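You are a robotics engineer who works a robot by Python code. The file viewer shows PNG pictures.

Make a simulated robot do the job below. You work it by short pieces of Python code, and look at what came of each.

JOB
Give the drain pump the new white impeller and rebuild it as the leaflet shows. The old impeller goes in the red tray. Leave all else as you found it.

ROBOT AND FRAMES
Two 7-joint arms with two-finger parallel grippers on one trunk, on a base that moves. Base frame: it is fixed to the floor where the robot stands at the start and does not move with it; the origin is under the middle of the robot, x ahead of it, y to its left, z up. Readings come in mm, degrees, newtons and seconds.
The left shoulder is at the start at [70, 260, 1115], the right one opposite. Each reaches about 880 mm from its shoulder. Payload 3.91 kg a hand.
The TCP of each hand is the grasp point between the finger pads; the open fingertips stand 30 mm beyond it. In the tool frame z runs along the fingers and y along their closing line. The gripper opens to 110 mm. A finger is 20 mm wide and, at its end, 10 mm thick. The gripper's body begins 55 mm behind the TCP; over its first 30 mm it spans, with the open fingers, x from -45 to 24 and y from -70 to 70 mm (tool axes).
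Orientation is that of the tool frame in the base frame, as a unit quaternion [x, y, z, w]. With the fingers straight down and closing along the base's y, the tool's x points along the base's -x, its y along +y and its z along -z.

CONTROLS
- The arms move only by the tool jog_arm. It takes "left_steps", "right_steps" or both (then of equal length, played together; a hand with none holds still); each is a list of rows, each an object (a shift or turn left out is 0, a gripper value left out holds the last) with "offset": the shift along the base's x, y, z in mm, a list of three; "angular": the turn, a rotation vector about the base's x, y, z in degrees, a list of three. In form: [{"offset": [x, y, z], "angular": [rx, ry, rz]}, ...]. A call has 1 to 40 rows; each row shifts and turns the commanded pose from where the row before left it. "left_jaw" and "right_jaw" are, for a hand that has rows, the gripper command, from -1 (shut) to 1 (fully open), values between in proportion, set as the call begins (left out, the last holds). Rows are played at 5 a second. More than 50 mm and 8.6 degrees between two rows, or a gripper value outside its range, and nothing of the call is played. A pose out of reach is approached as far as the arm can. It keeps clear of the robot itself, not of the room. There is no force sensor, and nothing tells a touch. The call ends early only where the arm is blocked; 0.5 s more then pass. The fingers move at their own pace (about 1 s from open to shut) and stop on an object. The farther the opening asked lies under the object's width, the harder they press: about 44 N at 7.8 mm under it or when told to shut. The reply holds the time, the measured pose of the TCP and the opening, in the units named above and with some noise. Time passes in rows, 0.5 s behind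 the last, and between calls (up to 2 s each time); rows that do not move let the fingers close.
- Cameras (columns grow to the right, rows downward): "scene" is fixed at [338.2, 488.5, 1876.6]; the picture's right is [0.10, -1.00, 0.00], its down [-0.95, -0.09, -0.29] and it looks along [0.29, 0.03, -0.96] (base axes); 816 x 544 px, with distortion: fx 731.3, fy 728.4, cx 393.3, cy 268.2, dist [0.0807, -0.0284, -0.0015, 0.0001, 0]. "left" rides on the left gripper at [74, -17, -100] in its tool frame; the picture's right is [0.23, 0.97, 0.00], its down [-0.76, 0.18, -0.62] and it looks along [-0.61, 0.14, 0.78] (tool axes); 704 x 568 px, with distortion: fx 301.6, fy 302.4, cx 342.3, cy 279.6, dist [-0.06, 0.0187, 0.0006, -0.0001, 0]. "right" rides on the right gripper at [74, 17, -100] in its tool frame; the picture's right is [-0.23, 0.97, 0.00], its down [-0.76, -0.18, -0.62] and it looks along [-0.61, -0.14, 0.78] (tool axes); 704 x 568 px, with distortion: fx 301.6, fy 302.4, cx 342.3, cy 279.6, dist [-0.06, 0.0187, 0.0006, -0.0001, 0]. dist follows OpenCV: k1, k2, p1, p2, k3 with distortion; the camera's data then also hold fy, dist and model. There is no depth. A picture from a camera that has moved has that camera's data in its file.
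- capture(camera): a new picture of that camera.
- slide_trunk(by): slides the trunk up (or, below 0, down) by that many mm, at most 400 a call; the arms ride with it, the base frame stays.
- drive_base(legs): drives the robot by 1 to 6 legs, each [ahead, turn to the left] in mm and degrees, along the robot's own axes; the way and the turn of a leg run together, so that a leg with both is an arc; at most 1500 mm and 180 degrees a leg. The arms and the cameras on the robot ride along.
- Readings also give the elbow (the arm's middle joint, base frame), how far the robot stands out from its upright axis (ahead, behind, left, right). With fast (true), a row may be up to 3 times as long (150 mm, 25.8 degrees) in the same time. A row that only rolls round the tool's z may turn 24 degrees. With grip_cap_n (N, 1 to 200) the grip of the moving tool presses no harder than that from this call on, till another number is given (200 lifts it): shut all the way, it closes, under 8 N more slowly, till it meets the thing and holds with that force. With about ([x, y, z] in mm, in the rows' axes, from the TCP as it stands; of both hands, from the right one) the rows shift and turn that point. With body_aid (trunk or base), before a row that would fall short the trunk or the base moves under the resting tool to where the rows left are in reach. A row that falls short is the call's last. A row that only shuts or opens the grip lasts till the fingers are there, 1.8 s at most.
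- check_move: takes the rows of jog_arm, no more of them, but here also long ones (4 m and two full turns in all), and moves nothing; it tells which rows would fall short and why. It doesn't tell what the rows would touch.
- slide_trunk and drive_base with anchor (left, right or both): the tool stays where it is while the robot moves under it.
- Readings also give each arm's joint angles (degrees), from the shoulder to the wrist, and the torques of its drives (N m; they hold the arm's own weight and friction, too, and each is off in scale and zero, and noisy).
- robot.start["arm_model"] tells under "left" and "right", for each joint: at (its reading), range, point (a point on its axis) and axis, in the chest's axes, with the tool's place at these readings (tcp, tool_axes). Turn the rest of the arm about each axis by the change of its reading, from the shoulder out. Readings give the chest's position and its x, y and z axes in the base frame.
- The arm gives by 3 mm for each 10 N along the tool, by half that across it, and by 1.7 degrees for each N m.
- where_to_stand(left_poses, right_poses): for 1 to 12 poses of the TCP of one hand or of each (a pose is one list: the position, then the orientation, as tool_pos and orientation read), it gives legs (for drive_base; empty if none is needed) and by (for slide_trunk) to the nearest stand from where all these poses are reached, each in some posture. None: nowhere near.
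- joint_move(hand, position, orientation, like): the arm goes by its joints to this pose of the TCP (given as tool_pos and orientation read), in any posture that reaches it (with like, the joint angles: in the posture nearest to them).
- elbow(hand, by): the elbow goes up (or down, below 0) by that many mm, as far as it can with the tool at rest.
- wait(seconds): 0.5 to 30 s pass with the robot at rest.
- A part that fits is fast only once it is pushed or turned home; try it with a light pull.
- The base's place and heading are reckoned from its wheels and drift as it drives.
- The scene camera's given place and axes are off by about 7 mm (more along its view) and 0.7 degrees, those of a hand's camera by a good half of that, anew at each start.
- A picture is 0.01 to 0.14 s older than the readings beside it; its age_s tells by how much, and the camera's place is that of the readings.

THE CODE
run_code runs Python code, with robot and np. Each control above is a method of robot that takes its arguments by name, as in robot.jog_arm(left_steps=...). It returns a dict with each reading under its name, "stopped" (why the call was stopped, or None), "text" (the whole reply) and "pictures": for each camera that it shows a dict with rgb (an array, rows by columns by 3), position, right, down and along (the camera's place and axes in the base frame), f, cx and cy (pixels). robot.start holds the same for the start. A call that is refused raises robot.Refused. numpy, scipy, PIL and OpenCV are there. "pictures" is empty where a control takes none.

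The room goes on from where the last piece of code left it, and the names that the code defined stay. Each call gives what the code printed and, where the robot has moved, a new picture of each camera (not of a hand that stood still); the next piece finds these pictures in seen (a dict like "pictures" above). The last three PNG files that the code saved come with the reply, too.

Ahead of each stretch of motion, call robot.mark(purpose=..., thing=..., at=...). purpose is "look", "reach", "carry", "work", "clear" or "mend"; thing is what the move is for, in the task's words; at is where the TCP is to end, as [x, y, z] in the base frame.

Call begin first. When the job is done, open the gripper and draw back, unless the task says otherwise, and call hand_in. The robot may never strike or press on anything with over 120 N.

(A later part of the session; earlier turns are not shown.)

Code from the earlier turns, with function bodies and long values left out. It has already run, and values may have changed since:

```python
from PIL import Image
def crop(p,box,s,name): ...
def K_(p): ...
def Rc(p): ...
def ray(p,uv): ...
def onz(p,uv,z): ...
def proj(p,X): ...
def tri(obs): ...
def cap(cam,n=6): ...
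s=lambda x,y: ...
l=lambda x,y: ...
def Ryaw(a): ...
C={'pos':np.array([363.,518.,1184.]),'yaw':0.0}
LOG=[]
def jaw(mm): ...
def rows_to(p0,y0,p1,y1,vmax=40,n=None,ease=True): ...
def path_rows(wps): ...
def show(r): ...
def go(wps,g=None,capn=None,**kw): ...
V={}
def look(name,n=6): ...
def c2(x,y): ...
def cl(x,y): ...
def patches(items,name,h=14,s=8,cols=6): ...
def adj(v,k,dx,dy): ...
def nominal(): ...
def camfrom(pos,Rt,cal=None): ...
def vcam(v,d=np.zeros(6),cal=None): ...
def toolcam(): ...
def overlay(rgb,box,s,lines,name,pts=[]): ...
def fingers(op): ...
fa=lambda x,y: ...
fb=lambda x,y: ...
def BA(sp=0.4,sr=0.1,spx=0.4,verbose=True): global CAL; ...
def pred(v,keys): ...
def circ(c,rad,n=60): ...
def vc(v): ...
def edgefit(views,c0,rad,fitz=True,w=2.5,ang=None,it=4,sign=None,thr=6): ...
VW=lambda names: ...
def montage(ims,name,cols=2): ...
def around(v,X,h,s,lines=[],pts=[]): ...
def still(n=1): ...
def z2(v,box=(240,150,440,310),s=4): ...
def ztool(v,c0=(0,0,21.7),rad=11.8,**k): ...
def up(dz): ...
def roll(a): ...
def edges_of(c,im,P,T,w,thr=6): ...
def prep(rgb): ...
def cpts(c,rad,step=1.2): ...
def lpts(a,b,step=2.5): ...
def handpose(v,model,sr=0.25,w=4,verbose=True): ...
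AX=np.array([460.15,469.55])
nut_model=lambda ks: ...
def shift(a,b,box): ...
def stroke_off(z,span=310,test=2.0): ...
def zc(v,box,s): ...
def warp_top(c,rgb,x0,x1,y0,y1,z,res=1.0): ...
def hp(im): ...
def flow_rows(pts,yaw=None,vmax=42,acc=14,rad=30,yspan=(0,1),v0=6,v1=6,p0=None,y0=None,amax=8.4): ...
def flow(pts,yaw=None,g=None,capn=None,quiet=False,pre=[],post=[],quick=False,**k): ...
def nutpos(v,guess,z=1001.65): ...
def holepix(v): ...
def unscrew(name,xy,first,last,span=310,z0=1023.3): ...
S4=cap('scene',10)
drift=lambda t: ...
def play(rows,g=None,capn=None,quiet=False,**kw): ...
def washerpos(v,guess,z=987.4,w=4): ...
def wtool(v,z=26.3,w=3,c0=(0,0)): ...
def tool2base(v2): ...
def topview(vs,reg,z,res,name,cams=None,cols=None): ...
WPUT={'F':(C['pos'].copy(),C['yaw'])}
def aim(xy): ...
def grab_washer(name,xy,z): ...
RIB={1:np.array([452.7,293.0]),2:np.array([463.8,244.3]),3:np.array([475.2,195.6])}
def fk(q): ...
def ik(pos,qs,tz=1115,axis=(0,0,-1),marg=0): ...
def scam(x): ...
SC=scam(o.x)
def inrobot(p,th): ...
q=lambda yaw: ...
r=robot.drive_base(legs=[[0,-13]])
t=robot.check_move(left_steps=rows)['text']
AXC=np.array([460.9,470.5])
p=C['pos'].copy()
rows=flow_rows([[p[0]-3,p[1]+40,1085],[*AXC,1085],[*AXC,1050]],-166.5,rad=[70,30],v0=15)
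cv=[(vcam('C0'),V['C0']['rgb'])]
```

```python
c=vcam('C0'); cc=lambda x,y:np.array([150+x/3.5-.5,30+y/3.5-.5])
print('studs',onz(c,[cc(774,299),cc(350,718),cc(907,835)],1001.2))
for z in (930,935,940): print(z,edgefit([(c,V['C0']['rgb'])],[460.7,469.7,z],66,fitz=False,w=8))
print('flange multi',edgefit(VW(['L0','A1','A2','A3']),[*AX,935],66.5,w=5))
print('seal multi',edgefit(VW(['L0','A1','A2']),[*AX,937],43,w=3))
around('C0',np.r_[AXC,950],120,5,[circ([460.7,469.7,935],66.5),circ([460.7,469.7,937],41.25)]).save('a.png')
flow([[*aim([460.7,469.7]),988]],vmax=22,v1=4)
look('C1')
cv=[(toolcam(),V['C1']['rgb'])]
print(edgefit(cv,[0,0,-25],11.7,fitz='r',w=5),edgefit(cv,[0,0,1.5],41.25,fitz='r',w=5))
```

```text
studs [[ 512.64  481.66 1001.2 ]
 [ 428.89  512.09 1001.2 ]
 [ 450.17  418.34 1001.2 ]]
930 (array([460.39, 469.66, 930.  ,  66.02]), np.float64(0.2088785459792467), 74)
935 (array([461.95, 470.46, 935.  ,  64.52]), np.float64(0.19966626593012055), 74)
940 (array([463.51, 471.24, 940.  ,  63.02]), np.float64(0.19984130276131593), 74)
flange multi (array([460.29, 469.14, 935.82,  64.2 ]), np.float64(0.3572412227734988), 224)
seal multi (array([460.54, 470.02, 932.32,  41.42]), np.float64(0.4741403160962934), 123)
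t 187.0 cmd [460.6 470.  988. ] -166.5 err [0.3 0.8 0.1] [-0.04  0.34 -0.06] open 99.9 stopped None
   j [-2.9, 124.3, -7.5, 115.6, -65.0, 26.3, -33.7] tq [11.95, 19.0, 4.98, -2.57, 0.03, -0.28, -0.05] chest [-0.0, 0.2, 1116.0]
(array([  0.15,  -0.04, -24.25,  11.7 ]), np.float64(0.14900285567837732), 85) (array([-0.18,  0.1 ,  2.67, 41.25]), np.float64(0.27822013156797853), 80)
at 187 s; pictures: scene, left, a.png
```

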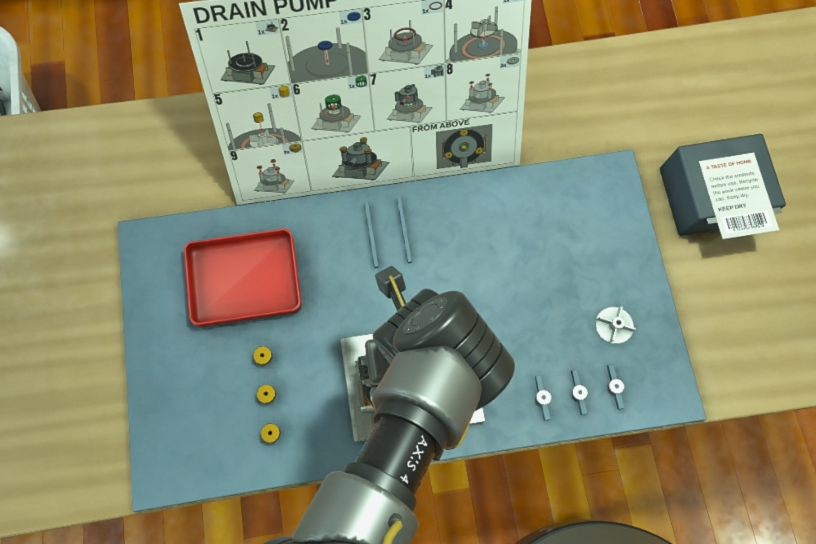

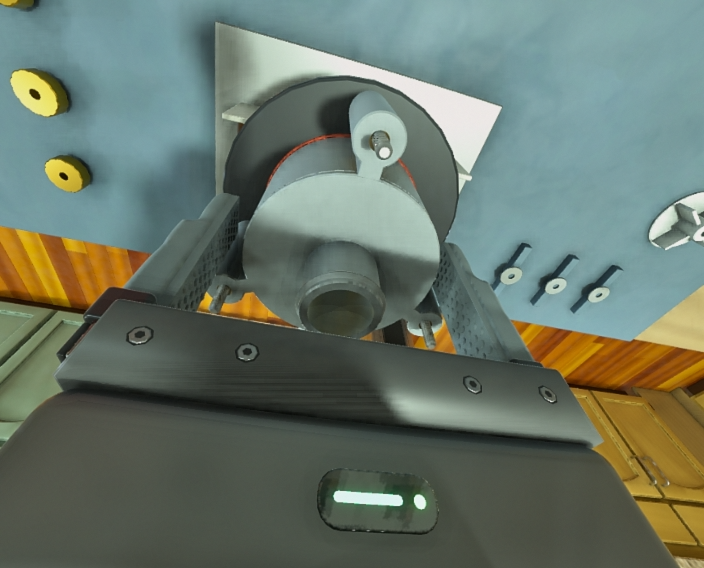

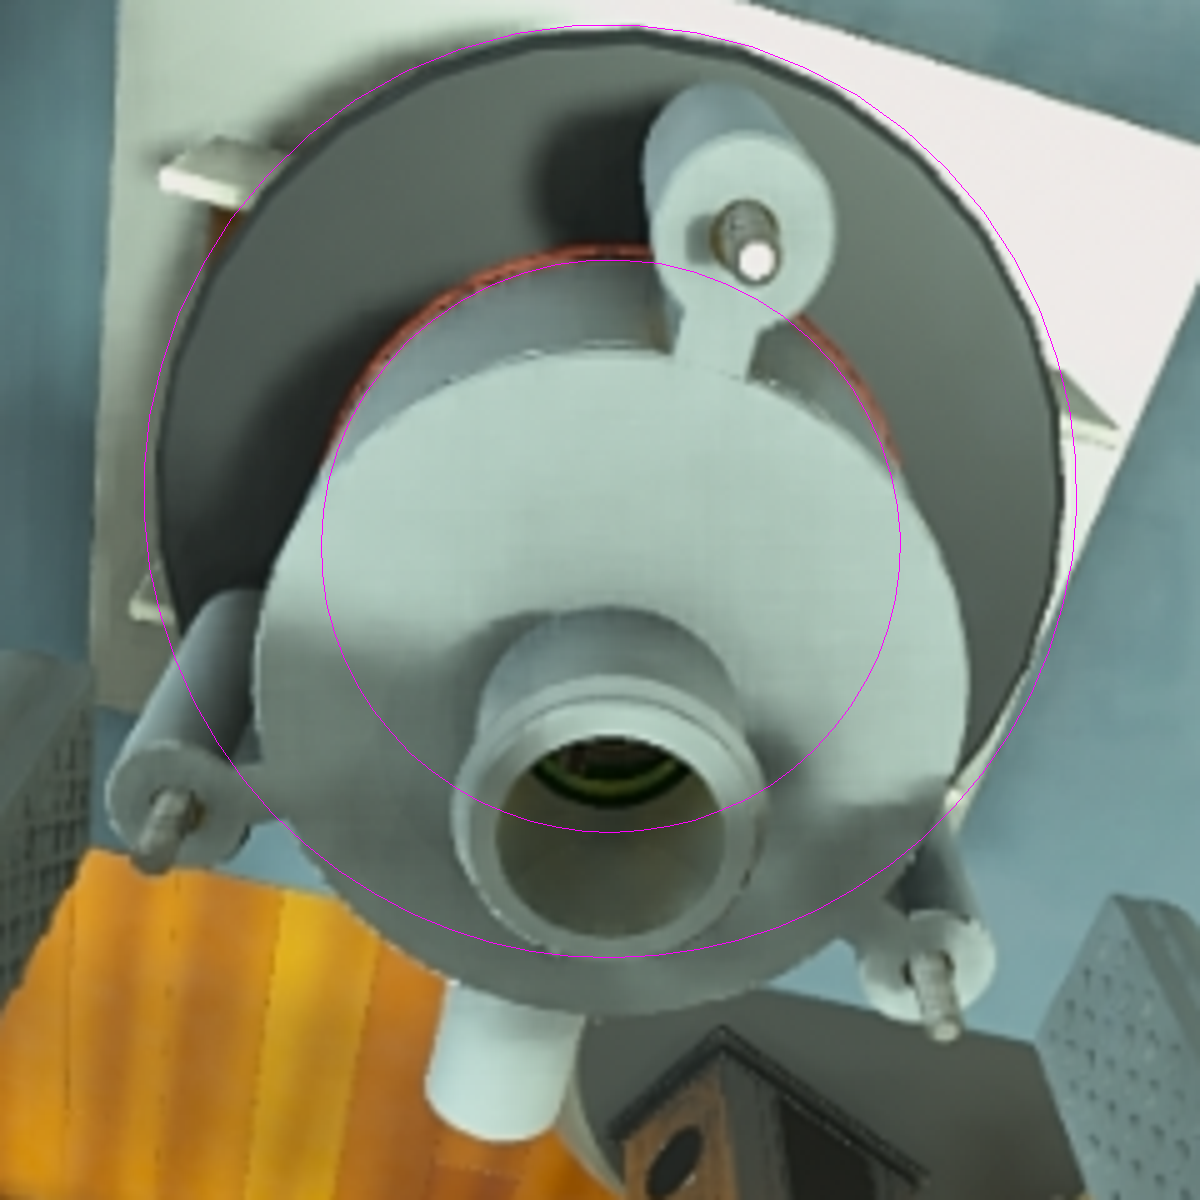

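```python
play(still(1),g=0,capn=200)
look('C2')
robot.mark(purpose='carry',thing='pump cover',at=[595,320,920])
flow([C['pos']+[0,0,15]],vmax=6,v0=3)
look('C3')
for v in ['C2','C3']:
    cv=[(toolcam(),V[v]['rgb'])]
    print(edgefit(cv,[0,0,-24.3],11.7,fitz='r',w=4)[0],edgefit(cv,[0,0,2.5],41.25,fitz='r',w=4)[0])
montage([z2(v,(200,10,520,260),3) for v in ['C2','C3']],'a.png')
```

```text
t 188.2 cmd [460.6 470.  988. ] -166.5 err [ 0.8  0.9 -0.1] [-0.04  0.34 -0.06] open 83.4 stopped None
   j [-3.0, 124.2, -7.4, 115.5, -65.0, 26.3, -33.7] tq [11.6, 19.86, 5.11, -2.45, 0.06, -0.24, 0.04] chest [-0.1, 0.2, 1116.0]
t 189.2 cmd [ 460.6  470.  1003. ] -166.5 err [-0.3 -0.1  1.1] [ 0.07  0.35 -0.06] open 83.4 stopped None
   j [-1.9, 125.6, -7.1, 114.9, -65.8, 28.4, -34.4] tq [10.97, 19.91, 5.54, -3.01, -0.05, -0.26, -0.02] chest [-0.0, -0.1, 1115.9]
[ -0.04   0.16 -24.36  11.7 ] [-0.33  0.27  2.46 41.25]
[ -0.12   0.19 -24.24  11.7 ] [-0.34  0.2   2.4  41.25]
at 189 s; pictures: scene, left, a.png
```

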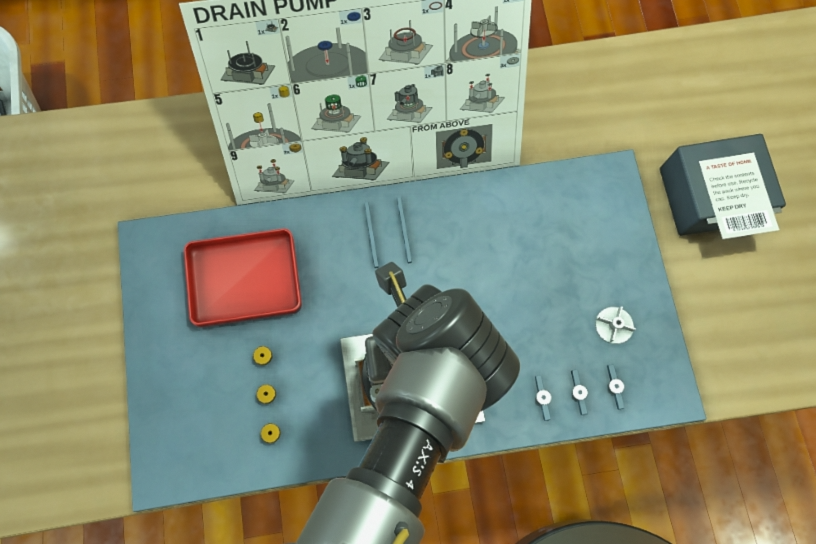

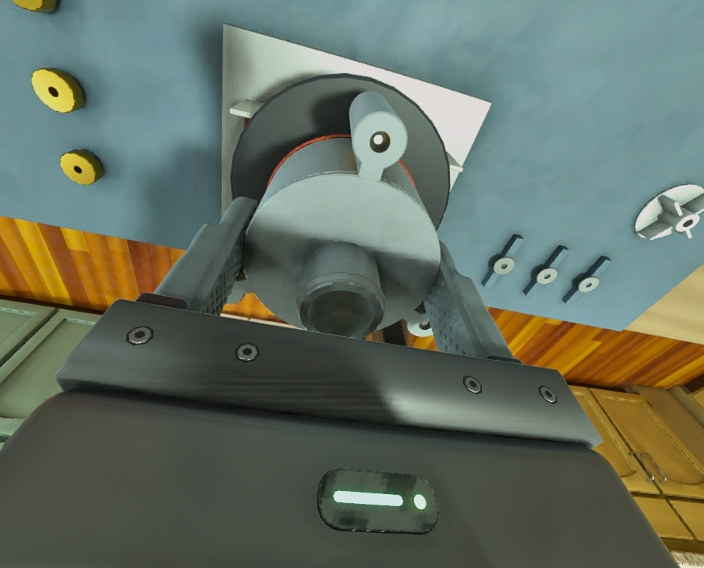

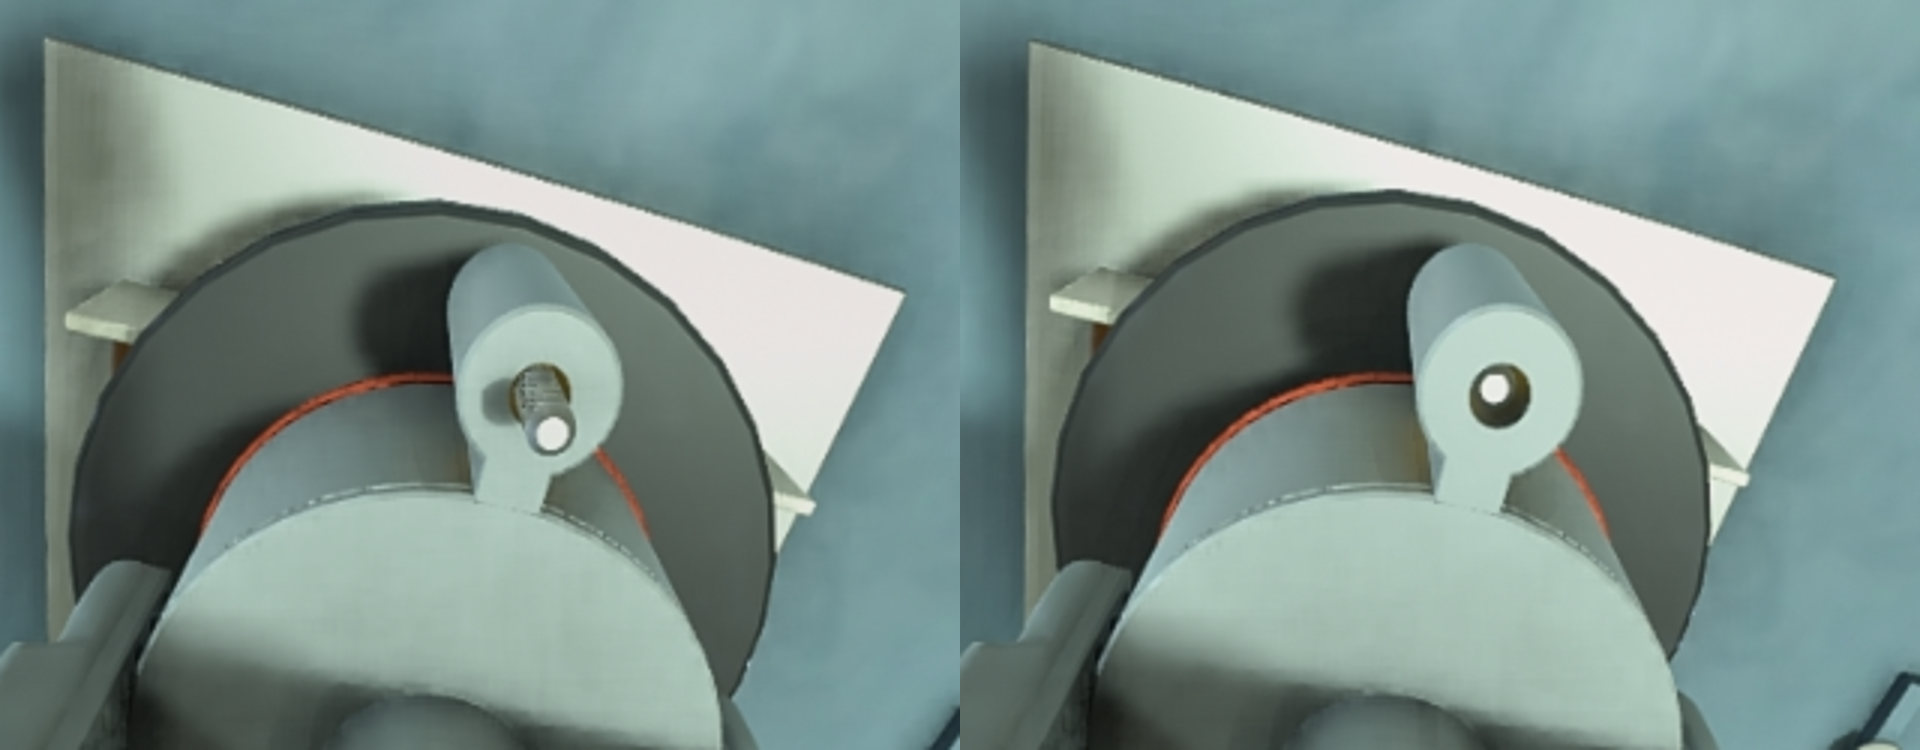

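```python
r=robot.wait(seconds=3); show(r)
look('C4')
print(shift(V['C2']['rgb'],V['C3']['rgb'],(285,130,345,160)),shift(V['C3']['rgb'],V['C4']['rgb'],(285,130,345,160)))
montage([z2(v,(250,110,430,230),5) for v in ['C2','C3','C4']],'a.png',2)
```

```text
t 192.2 cmd [ 460.6  470.  1003. ] -166.5 err [-0.6 -0.2  0.9] [ 0.07  0.35 -0.17] open 83.4 stopped None
   j [-1.8, 125.7, -7.1, 115.1, -65.8, 28.4, -34.3] tq [11.45, 19.26, 5.37, -2.38, 0.0, 0.29, 0.05] chest [0.3, 0.4, 1115.9]
(array([ 2.91, -2.79]), 0.854) (array([ 0.34, -0.16]), 0.997)
at 192 s; pictures: scene, a.png
```

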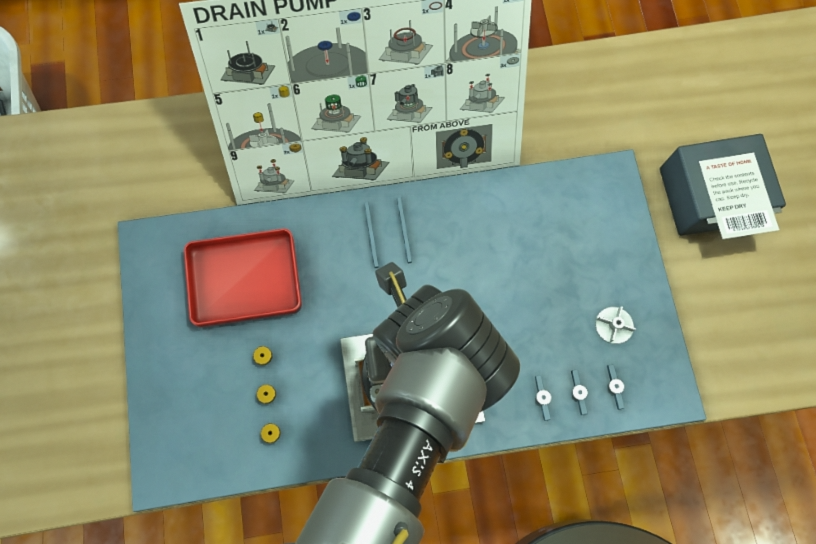

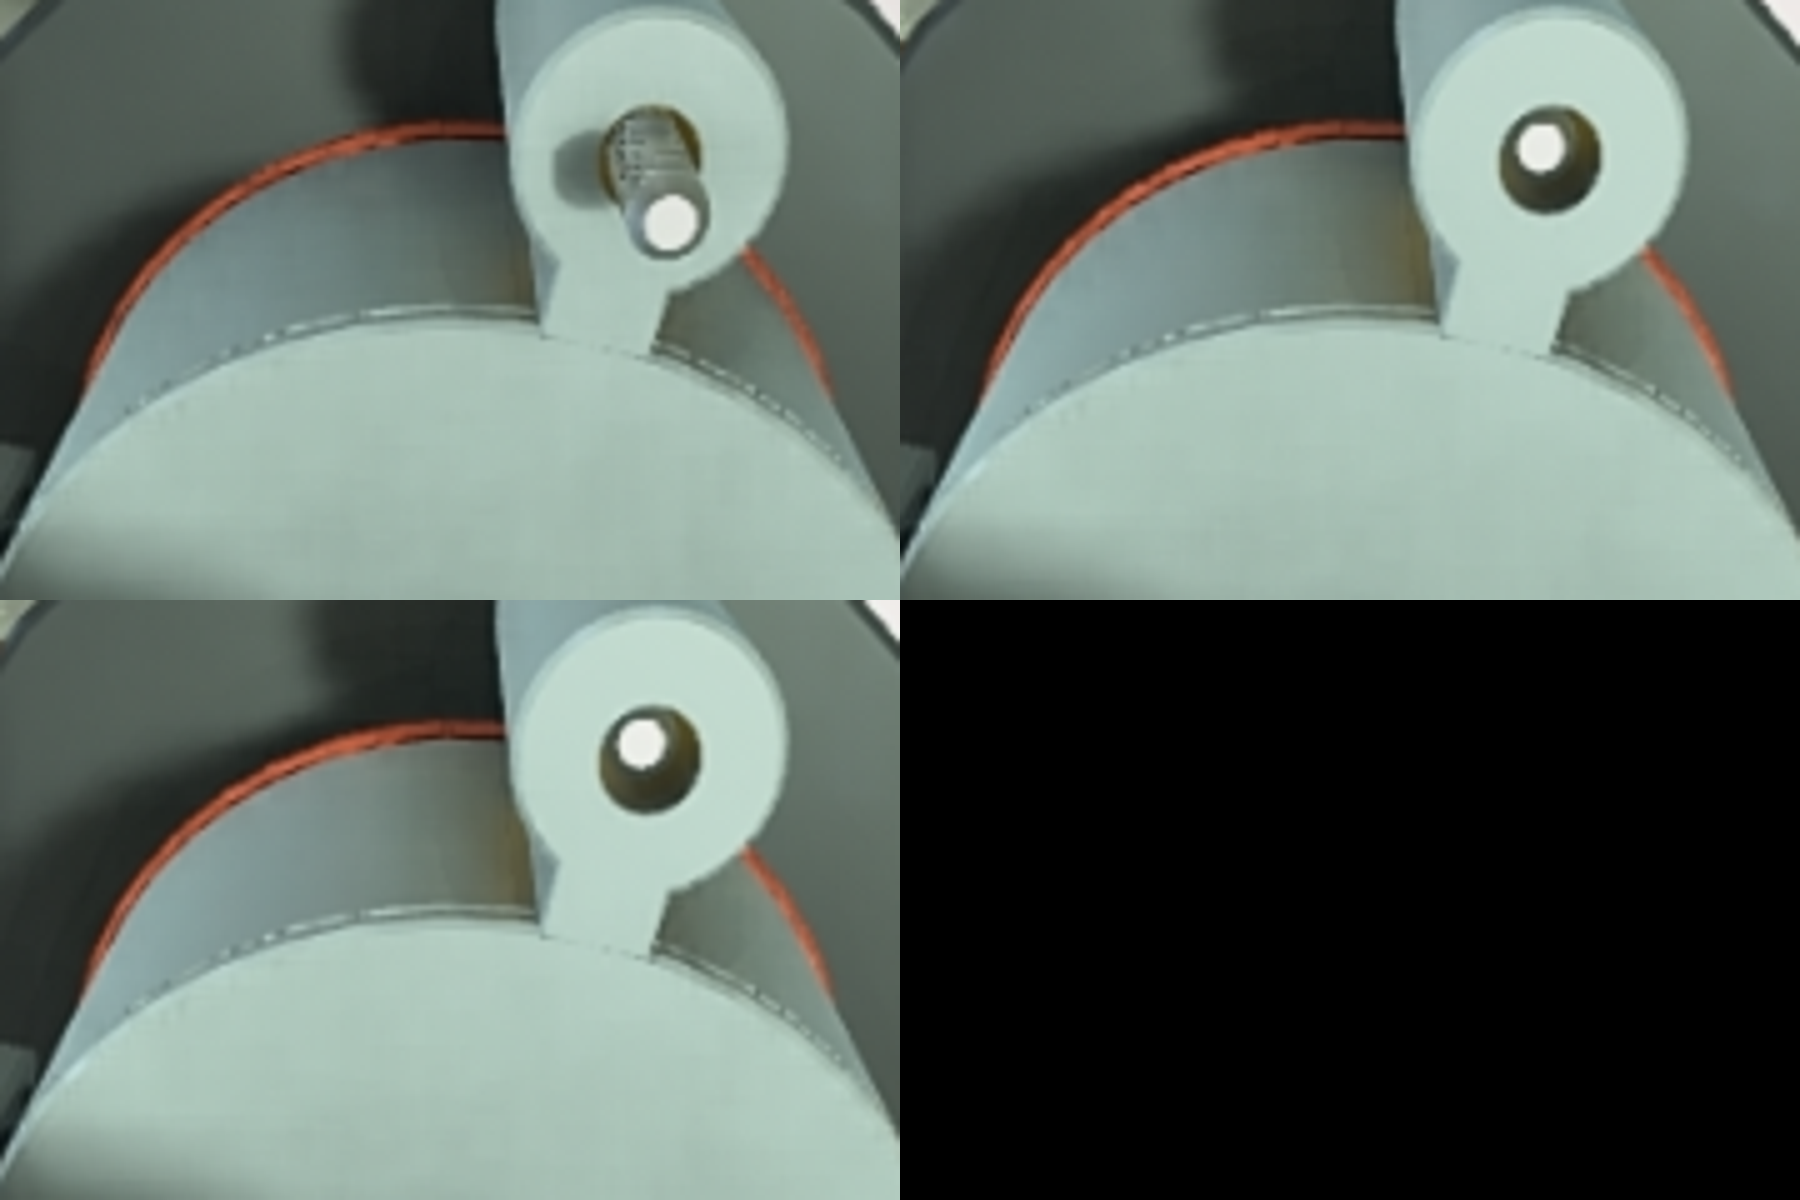

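```python
flow([[C['pos'][0],C['pos'][1],1066]],vmax=12,acc=5,v0=3,v1=3)
look('C5')
cv=[(toolcam(),V['C5']['rgb'])]
print(edgefit(cv,[0,0,-24.3],11.7,fitz='r',w=4)[0],edgefit(cv,[0,0,2.5],41.25,fitz='r',w=4)[0])
montage([z2(v,(220,20,480,230),6) for v in ['C5']],'a.png',1)
RR=cap('right',6); crop(RR,(560,0,704,200),6,'b.png')
```

```text
t 194.1 cmd [ 460.6  470.  1066. ] -166.5 err [1.2 0.2 1. ] [-0.04  0.34 -0.06] open 83.4 stopped None
   j [0.6, 131.9, -5.4, 110.7, -68.9, 37.3, -38.2] tq [10.69, 18.51, 4.82, -3.53, -0.1, -0.29, 0.04] chest [-0.0, 0.4, 1115.9]
[ -0.42   0.23 -23.95  11.7 ] [-0.33  0.22  2.39 41.25]
at 194 s; pictures: scene, left, a.png, b.png
```

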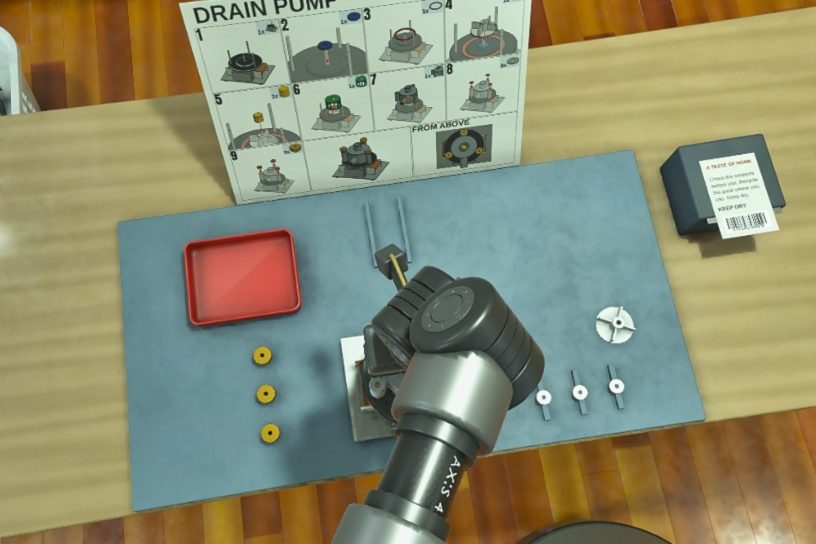

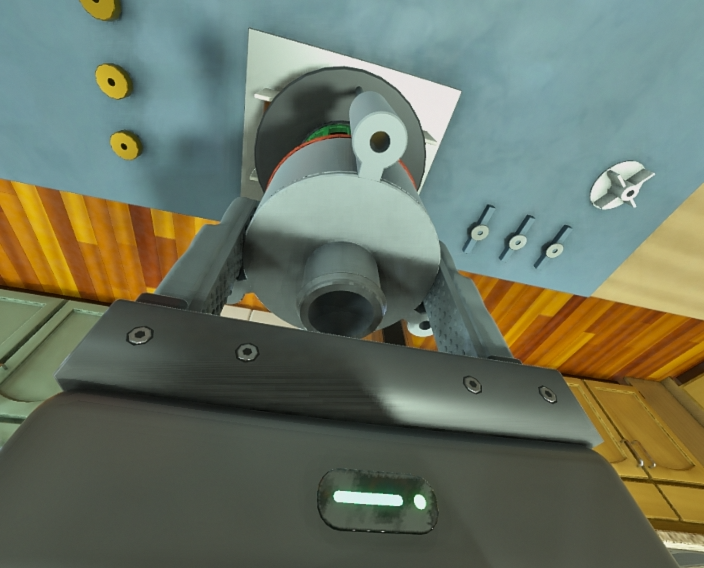

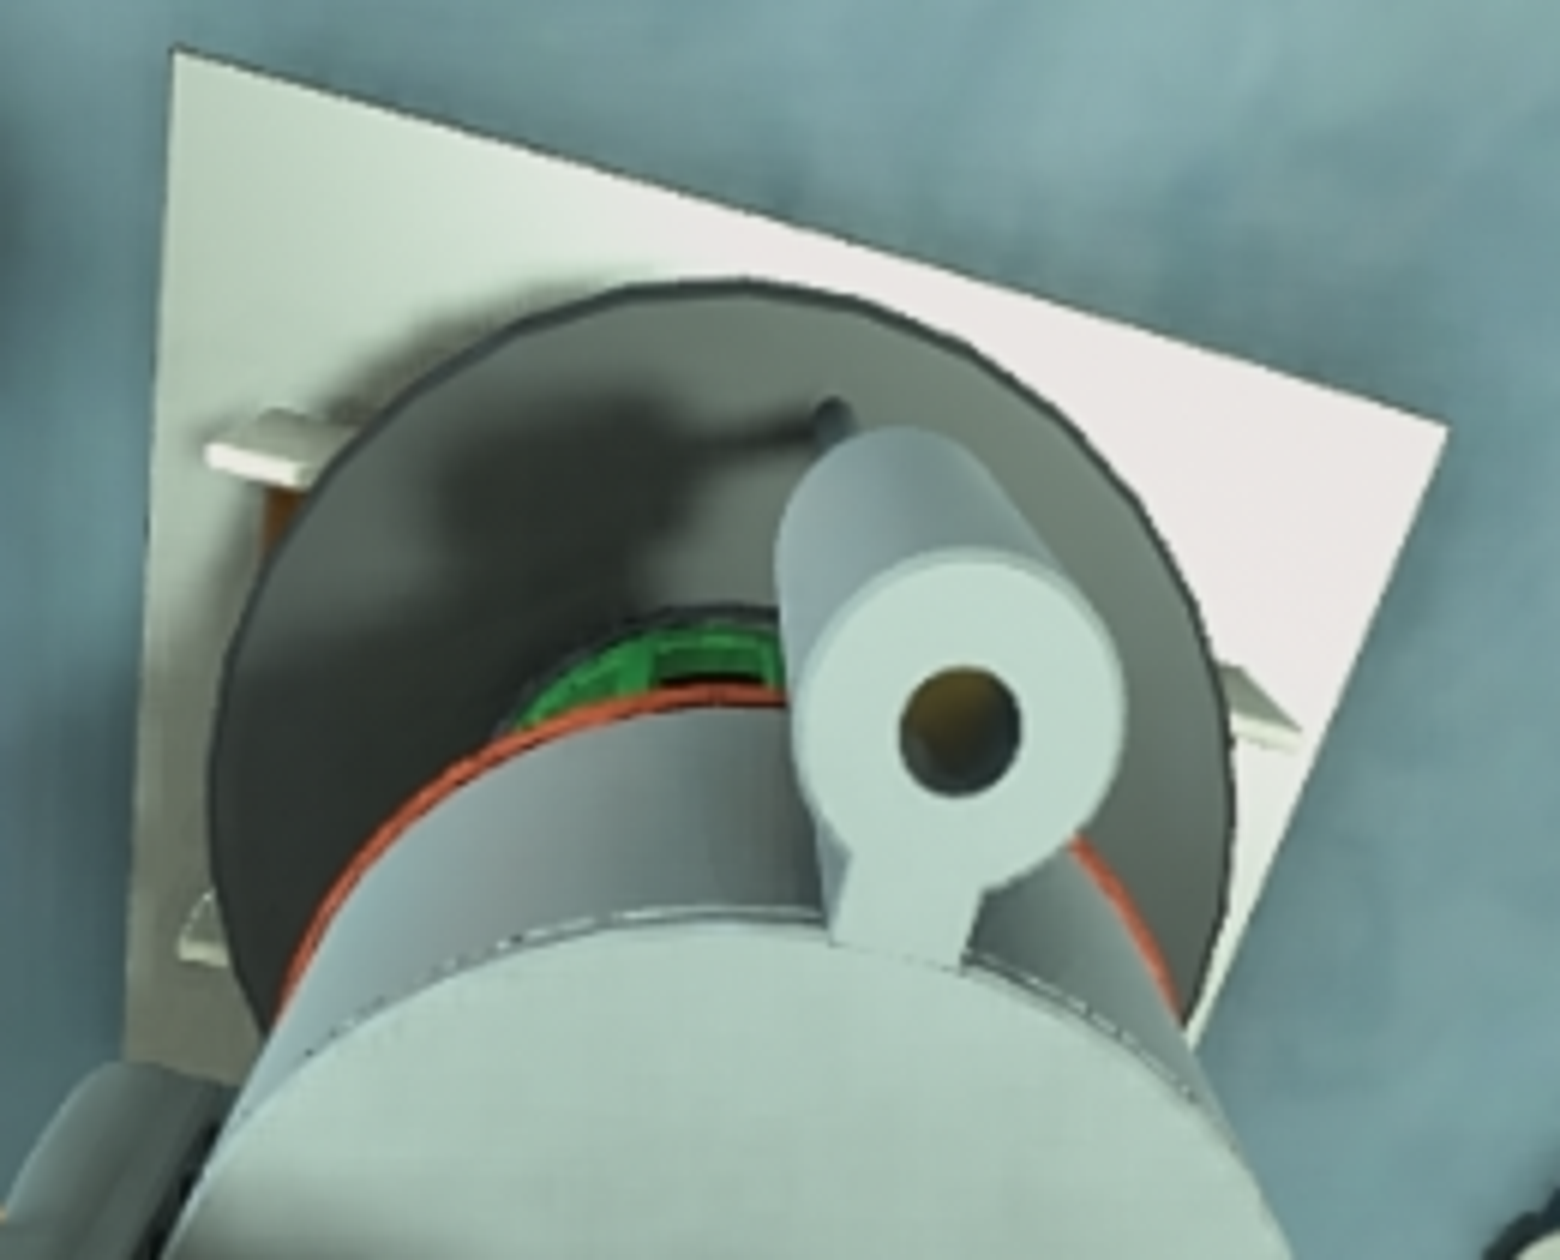

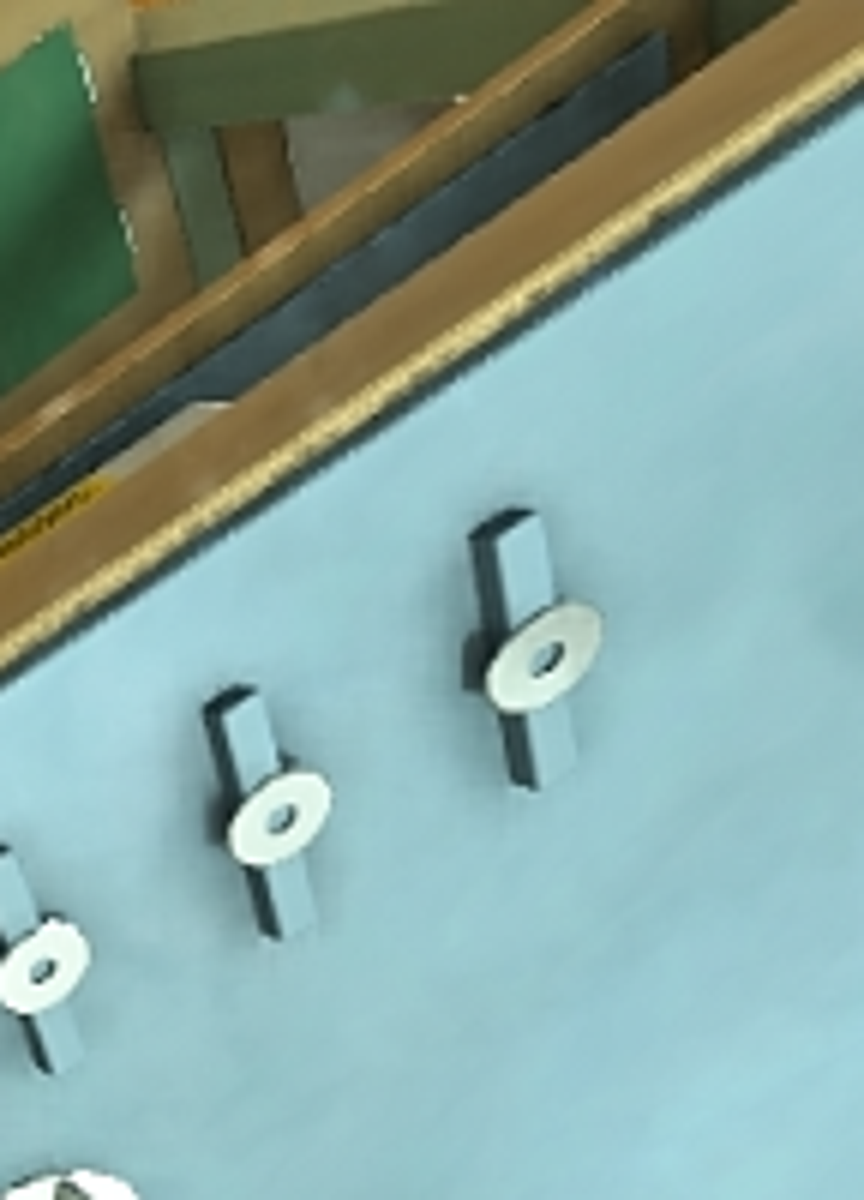

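```python
for nm,a,b in [('bottom right',(521,165),(513,310)),('cell bottom 9|all',(310.5,190.5),(633.5,117.5)),('FROM ABOVE top-left',(411.5,127),(659,231))]:
    print(nm,*tri([(SC,np.array(a)),(vc('A1'),np.array(b))]))
print('bottom edge',onz(SC,[(237,204),(521,165)],867))
montage([zc('B1',(440,40,704,420),3),Image.fromarray(S4['rgb']).crop((290,60,540,280)).resize((1000,880),Image.BICUBIC)],'a.png')
topview(['B1','wNR0','H2'],(600,745,460,575),873,0.25,'b.png')
```

```text
bottom right [792.44 333.66 866.06] [array([-0.4, -0.3]), array([-0.5,  0.1])]
cell bottom 9|all [721.44 635.48 875.01] [array([1. , 0.2]), array([ 1.3, -1.3])]
FROM ABOVE top-left [815.85 521.55 922.67] [array([-15.9,  -4.1]), array([-19.6,  13.4])]
bottom edge [[694.23 741.43 867.  ]
 [791.44 333.2  867.  ]]
at 194 s; pictures: a.png, b.png
```

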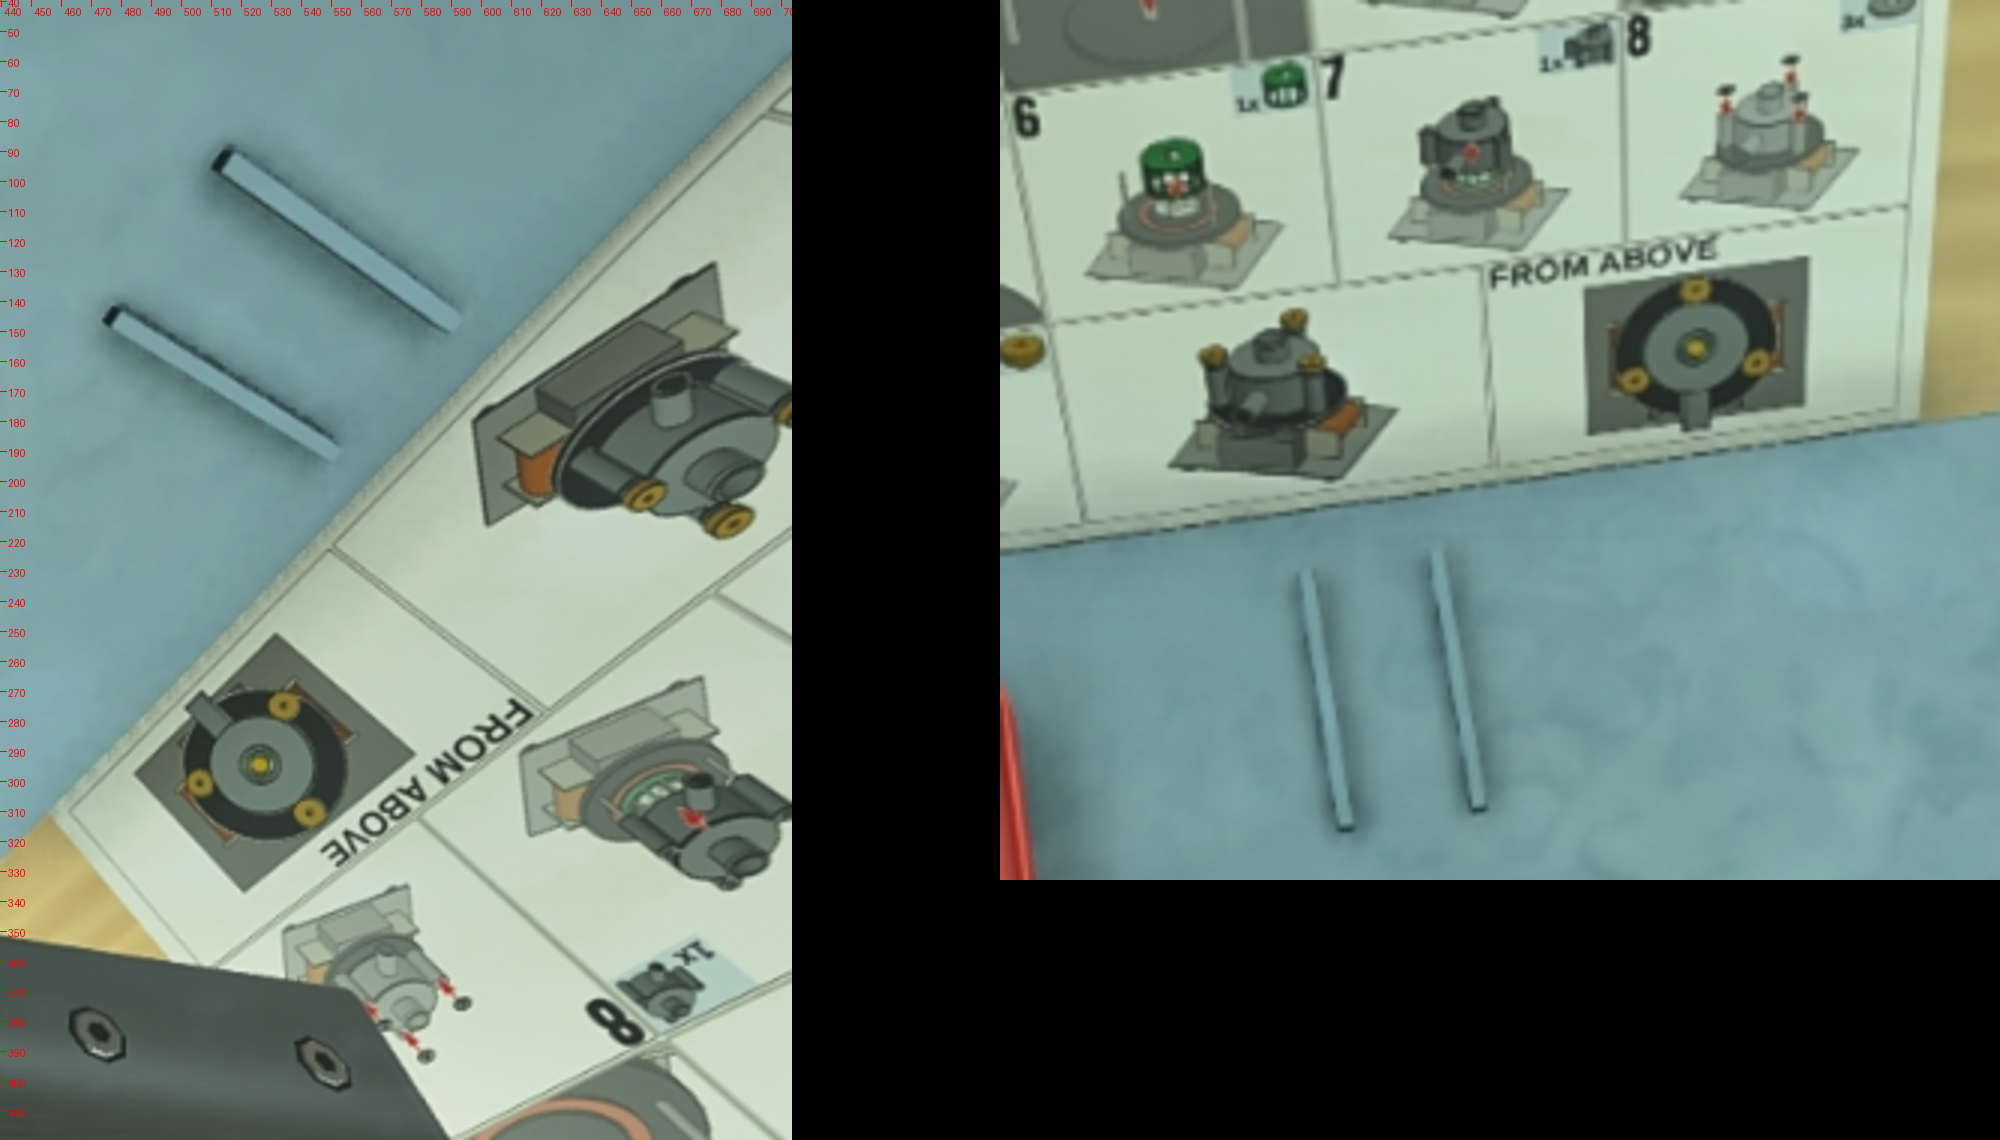

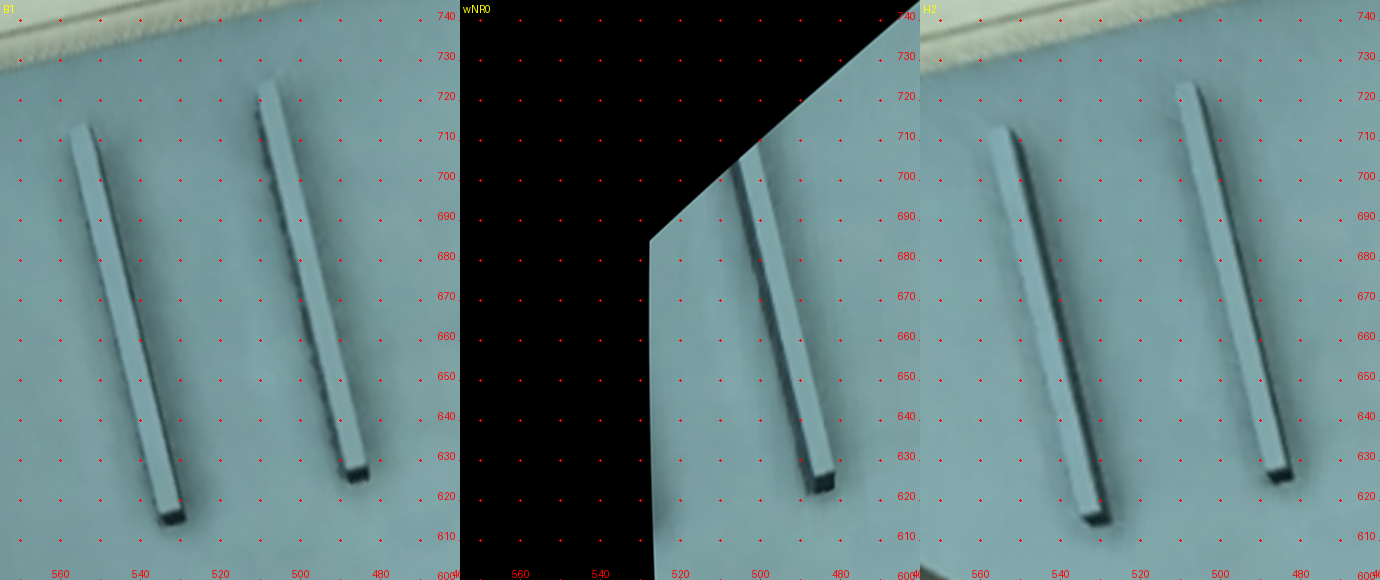

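```python
nrm=np.array([np.cos(np.radians(13.3)),np.sin(np.radians(13.3)),0]); RC=np.array([670.6,520.1,0])
for a,b in [((410.6,126.3),(621.5,276.8)),((445.0,62.5),(657.8,387.2))]:
    X,e=tri([(SC,np.array(a)),(vc('B1'),np.array(b))]); print(X,e,'dist from rib centre',(X-RC)@nrm)
cv=[(toolcam(),V['C5']['rgb'])]
for z in (50,52,54,56): print(z,edgefit(cv,[0,0,z],43,fitz=False,w=2,ang=[(-75,-15)])[0],edgefit(cv,[-0.3,0.2,z],43,fitz='xy',w=2,ang=[(-75,-15)])[0])
p=C['pos'].copy()
rows=flow_rows([[p[0],p[1],1074],[590,501,1074],[663,518.3,985],[663,518.3,942]],None,rad=[8,50,25],vmax=25,acc=6,v0=3,v1=3)
print(len(rows),robot.check_move(left_steps=rows)['text'])
```

```text
[801.81 499.77 943.65] [array([0. , 0.1]), array([ 0., -0.])] dist from rib centre 123.01336261893904
[ 857.62  460.05 1020.18] [array([1.4, 0.1]), array([ 2.1, -0.9])] dist from rib centre 168.18594843646187
50 [ 1.28 -0.23 50.   41.61] [ 0.33  0.83 50.   43.  ]
52 [ 0.26  0.01 52.   42.21] [-0.23  0.66 52.   43.  ]
54 [-0.73  0.3  54.   42.83] [-0.86  0.42 54.   43.  ]
56 [-1.75  0.56 56.   43.44] [-1.45  0.23 56.   43.  ]
15 every row is in reach
at 194 s; pictures: scene
```

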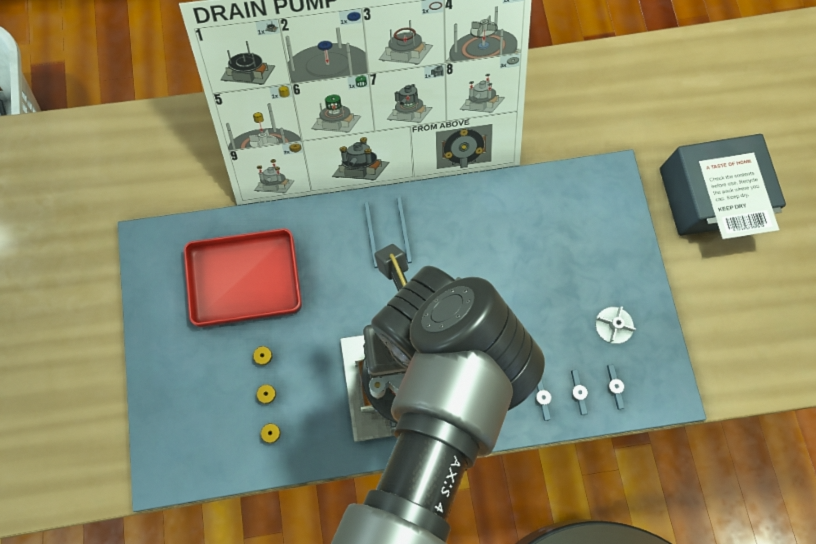

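```python
CV=np.array([668.0,519.5])
robot.mark(purpose='carry',thing='pump cover with its seal',at=[*CV,929])
p=C['pos'].copy()
flow([[p[0],p[1],1074],[595,502,1074],[*CV,985],[*CV,936]],None,rad=[8,50,25],vmax=25,acc=6,v0=3,v1=3)
look('C6'); S5=cap('scene',8)
montage([z2(v,(220,20,480,230),5) for v in ['C6']],'a.png',1)
crop(S5,(330,305,500,450),6,'b.png')
```

```text
t 197.7 cmd [668.  519.5 936. ] -166.5 err [0.7 1.5 1.6] [-0.01  0.11  0.05] open 83.4 stopped None
   j [-54.0, 137.3, 5.6, 59.5, -47.2, 49.6, -46.9] tq [27.4, 11.39, 2.39, -4.81, -0.17, -0.27, 0.05] chest [0.1, 0.3, 1115.9]
at 198 s; pictures: scene, left, a.png, b.png
```

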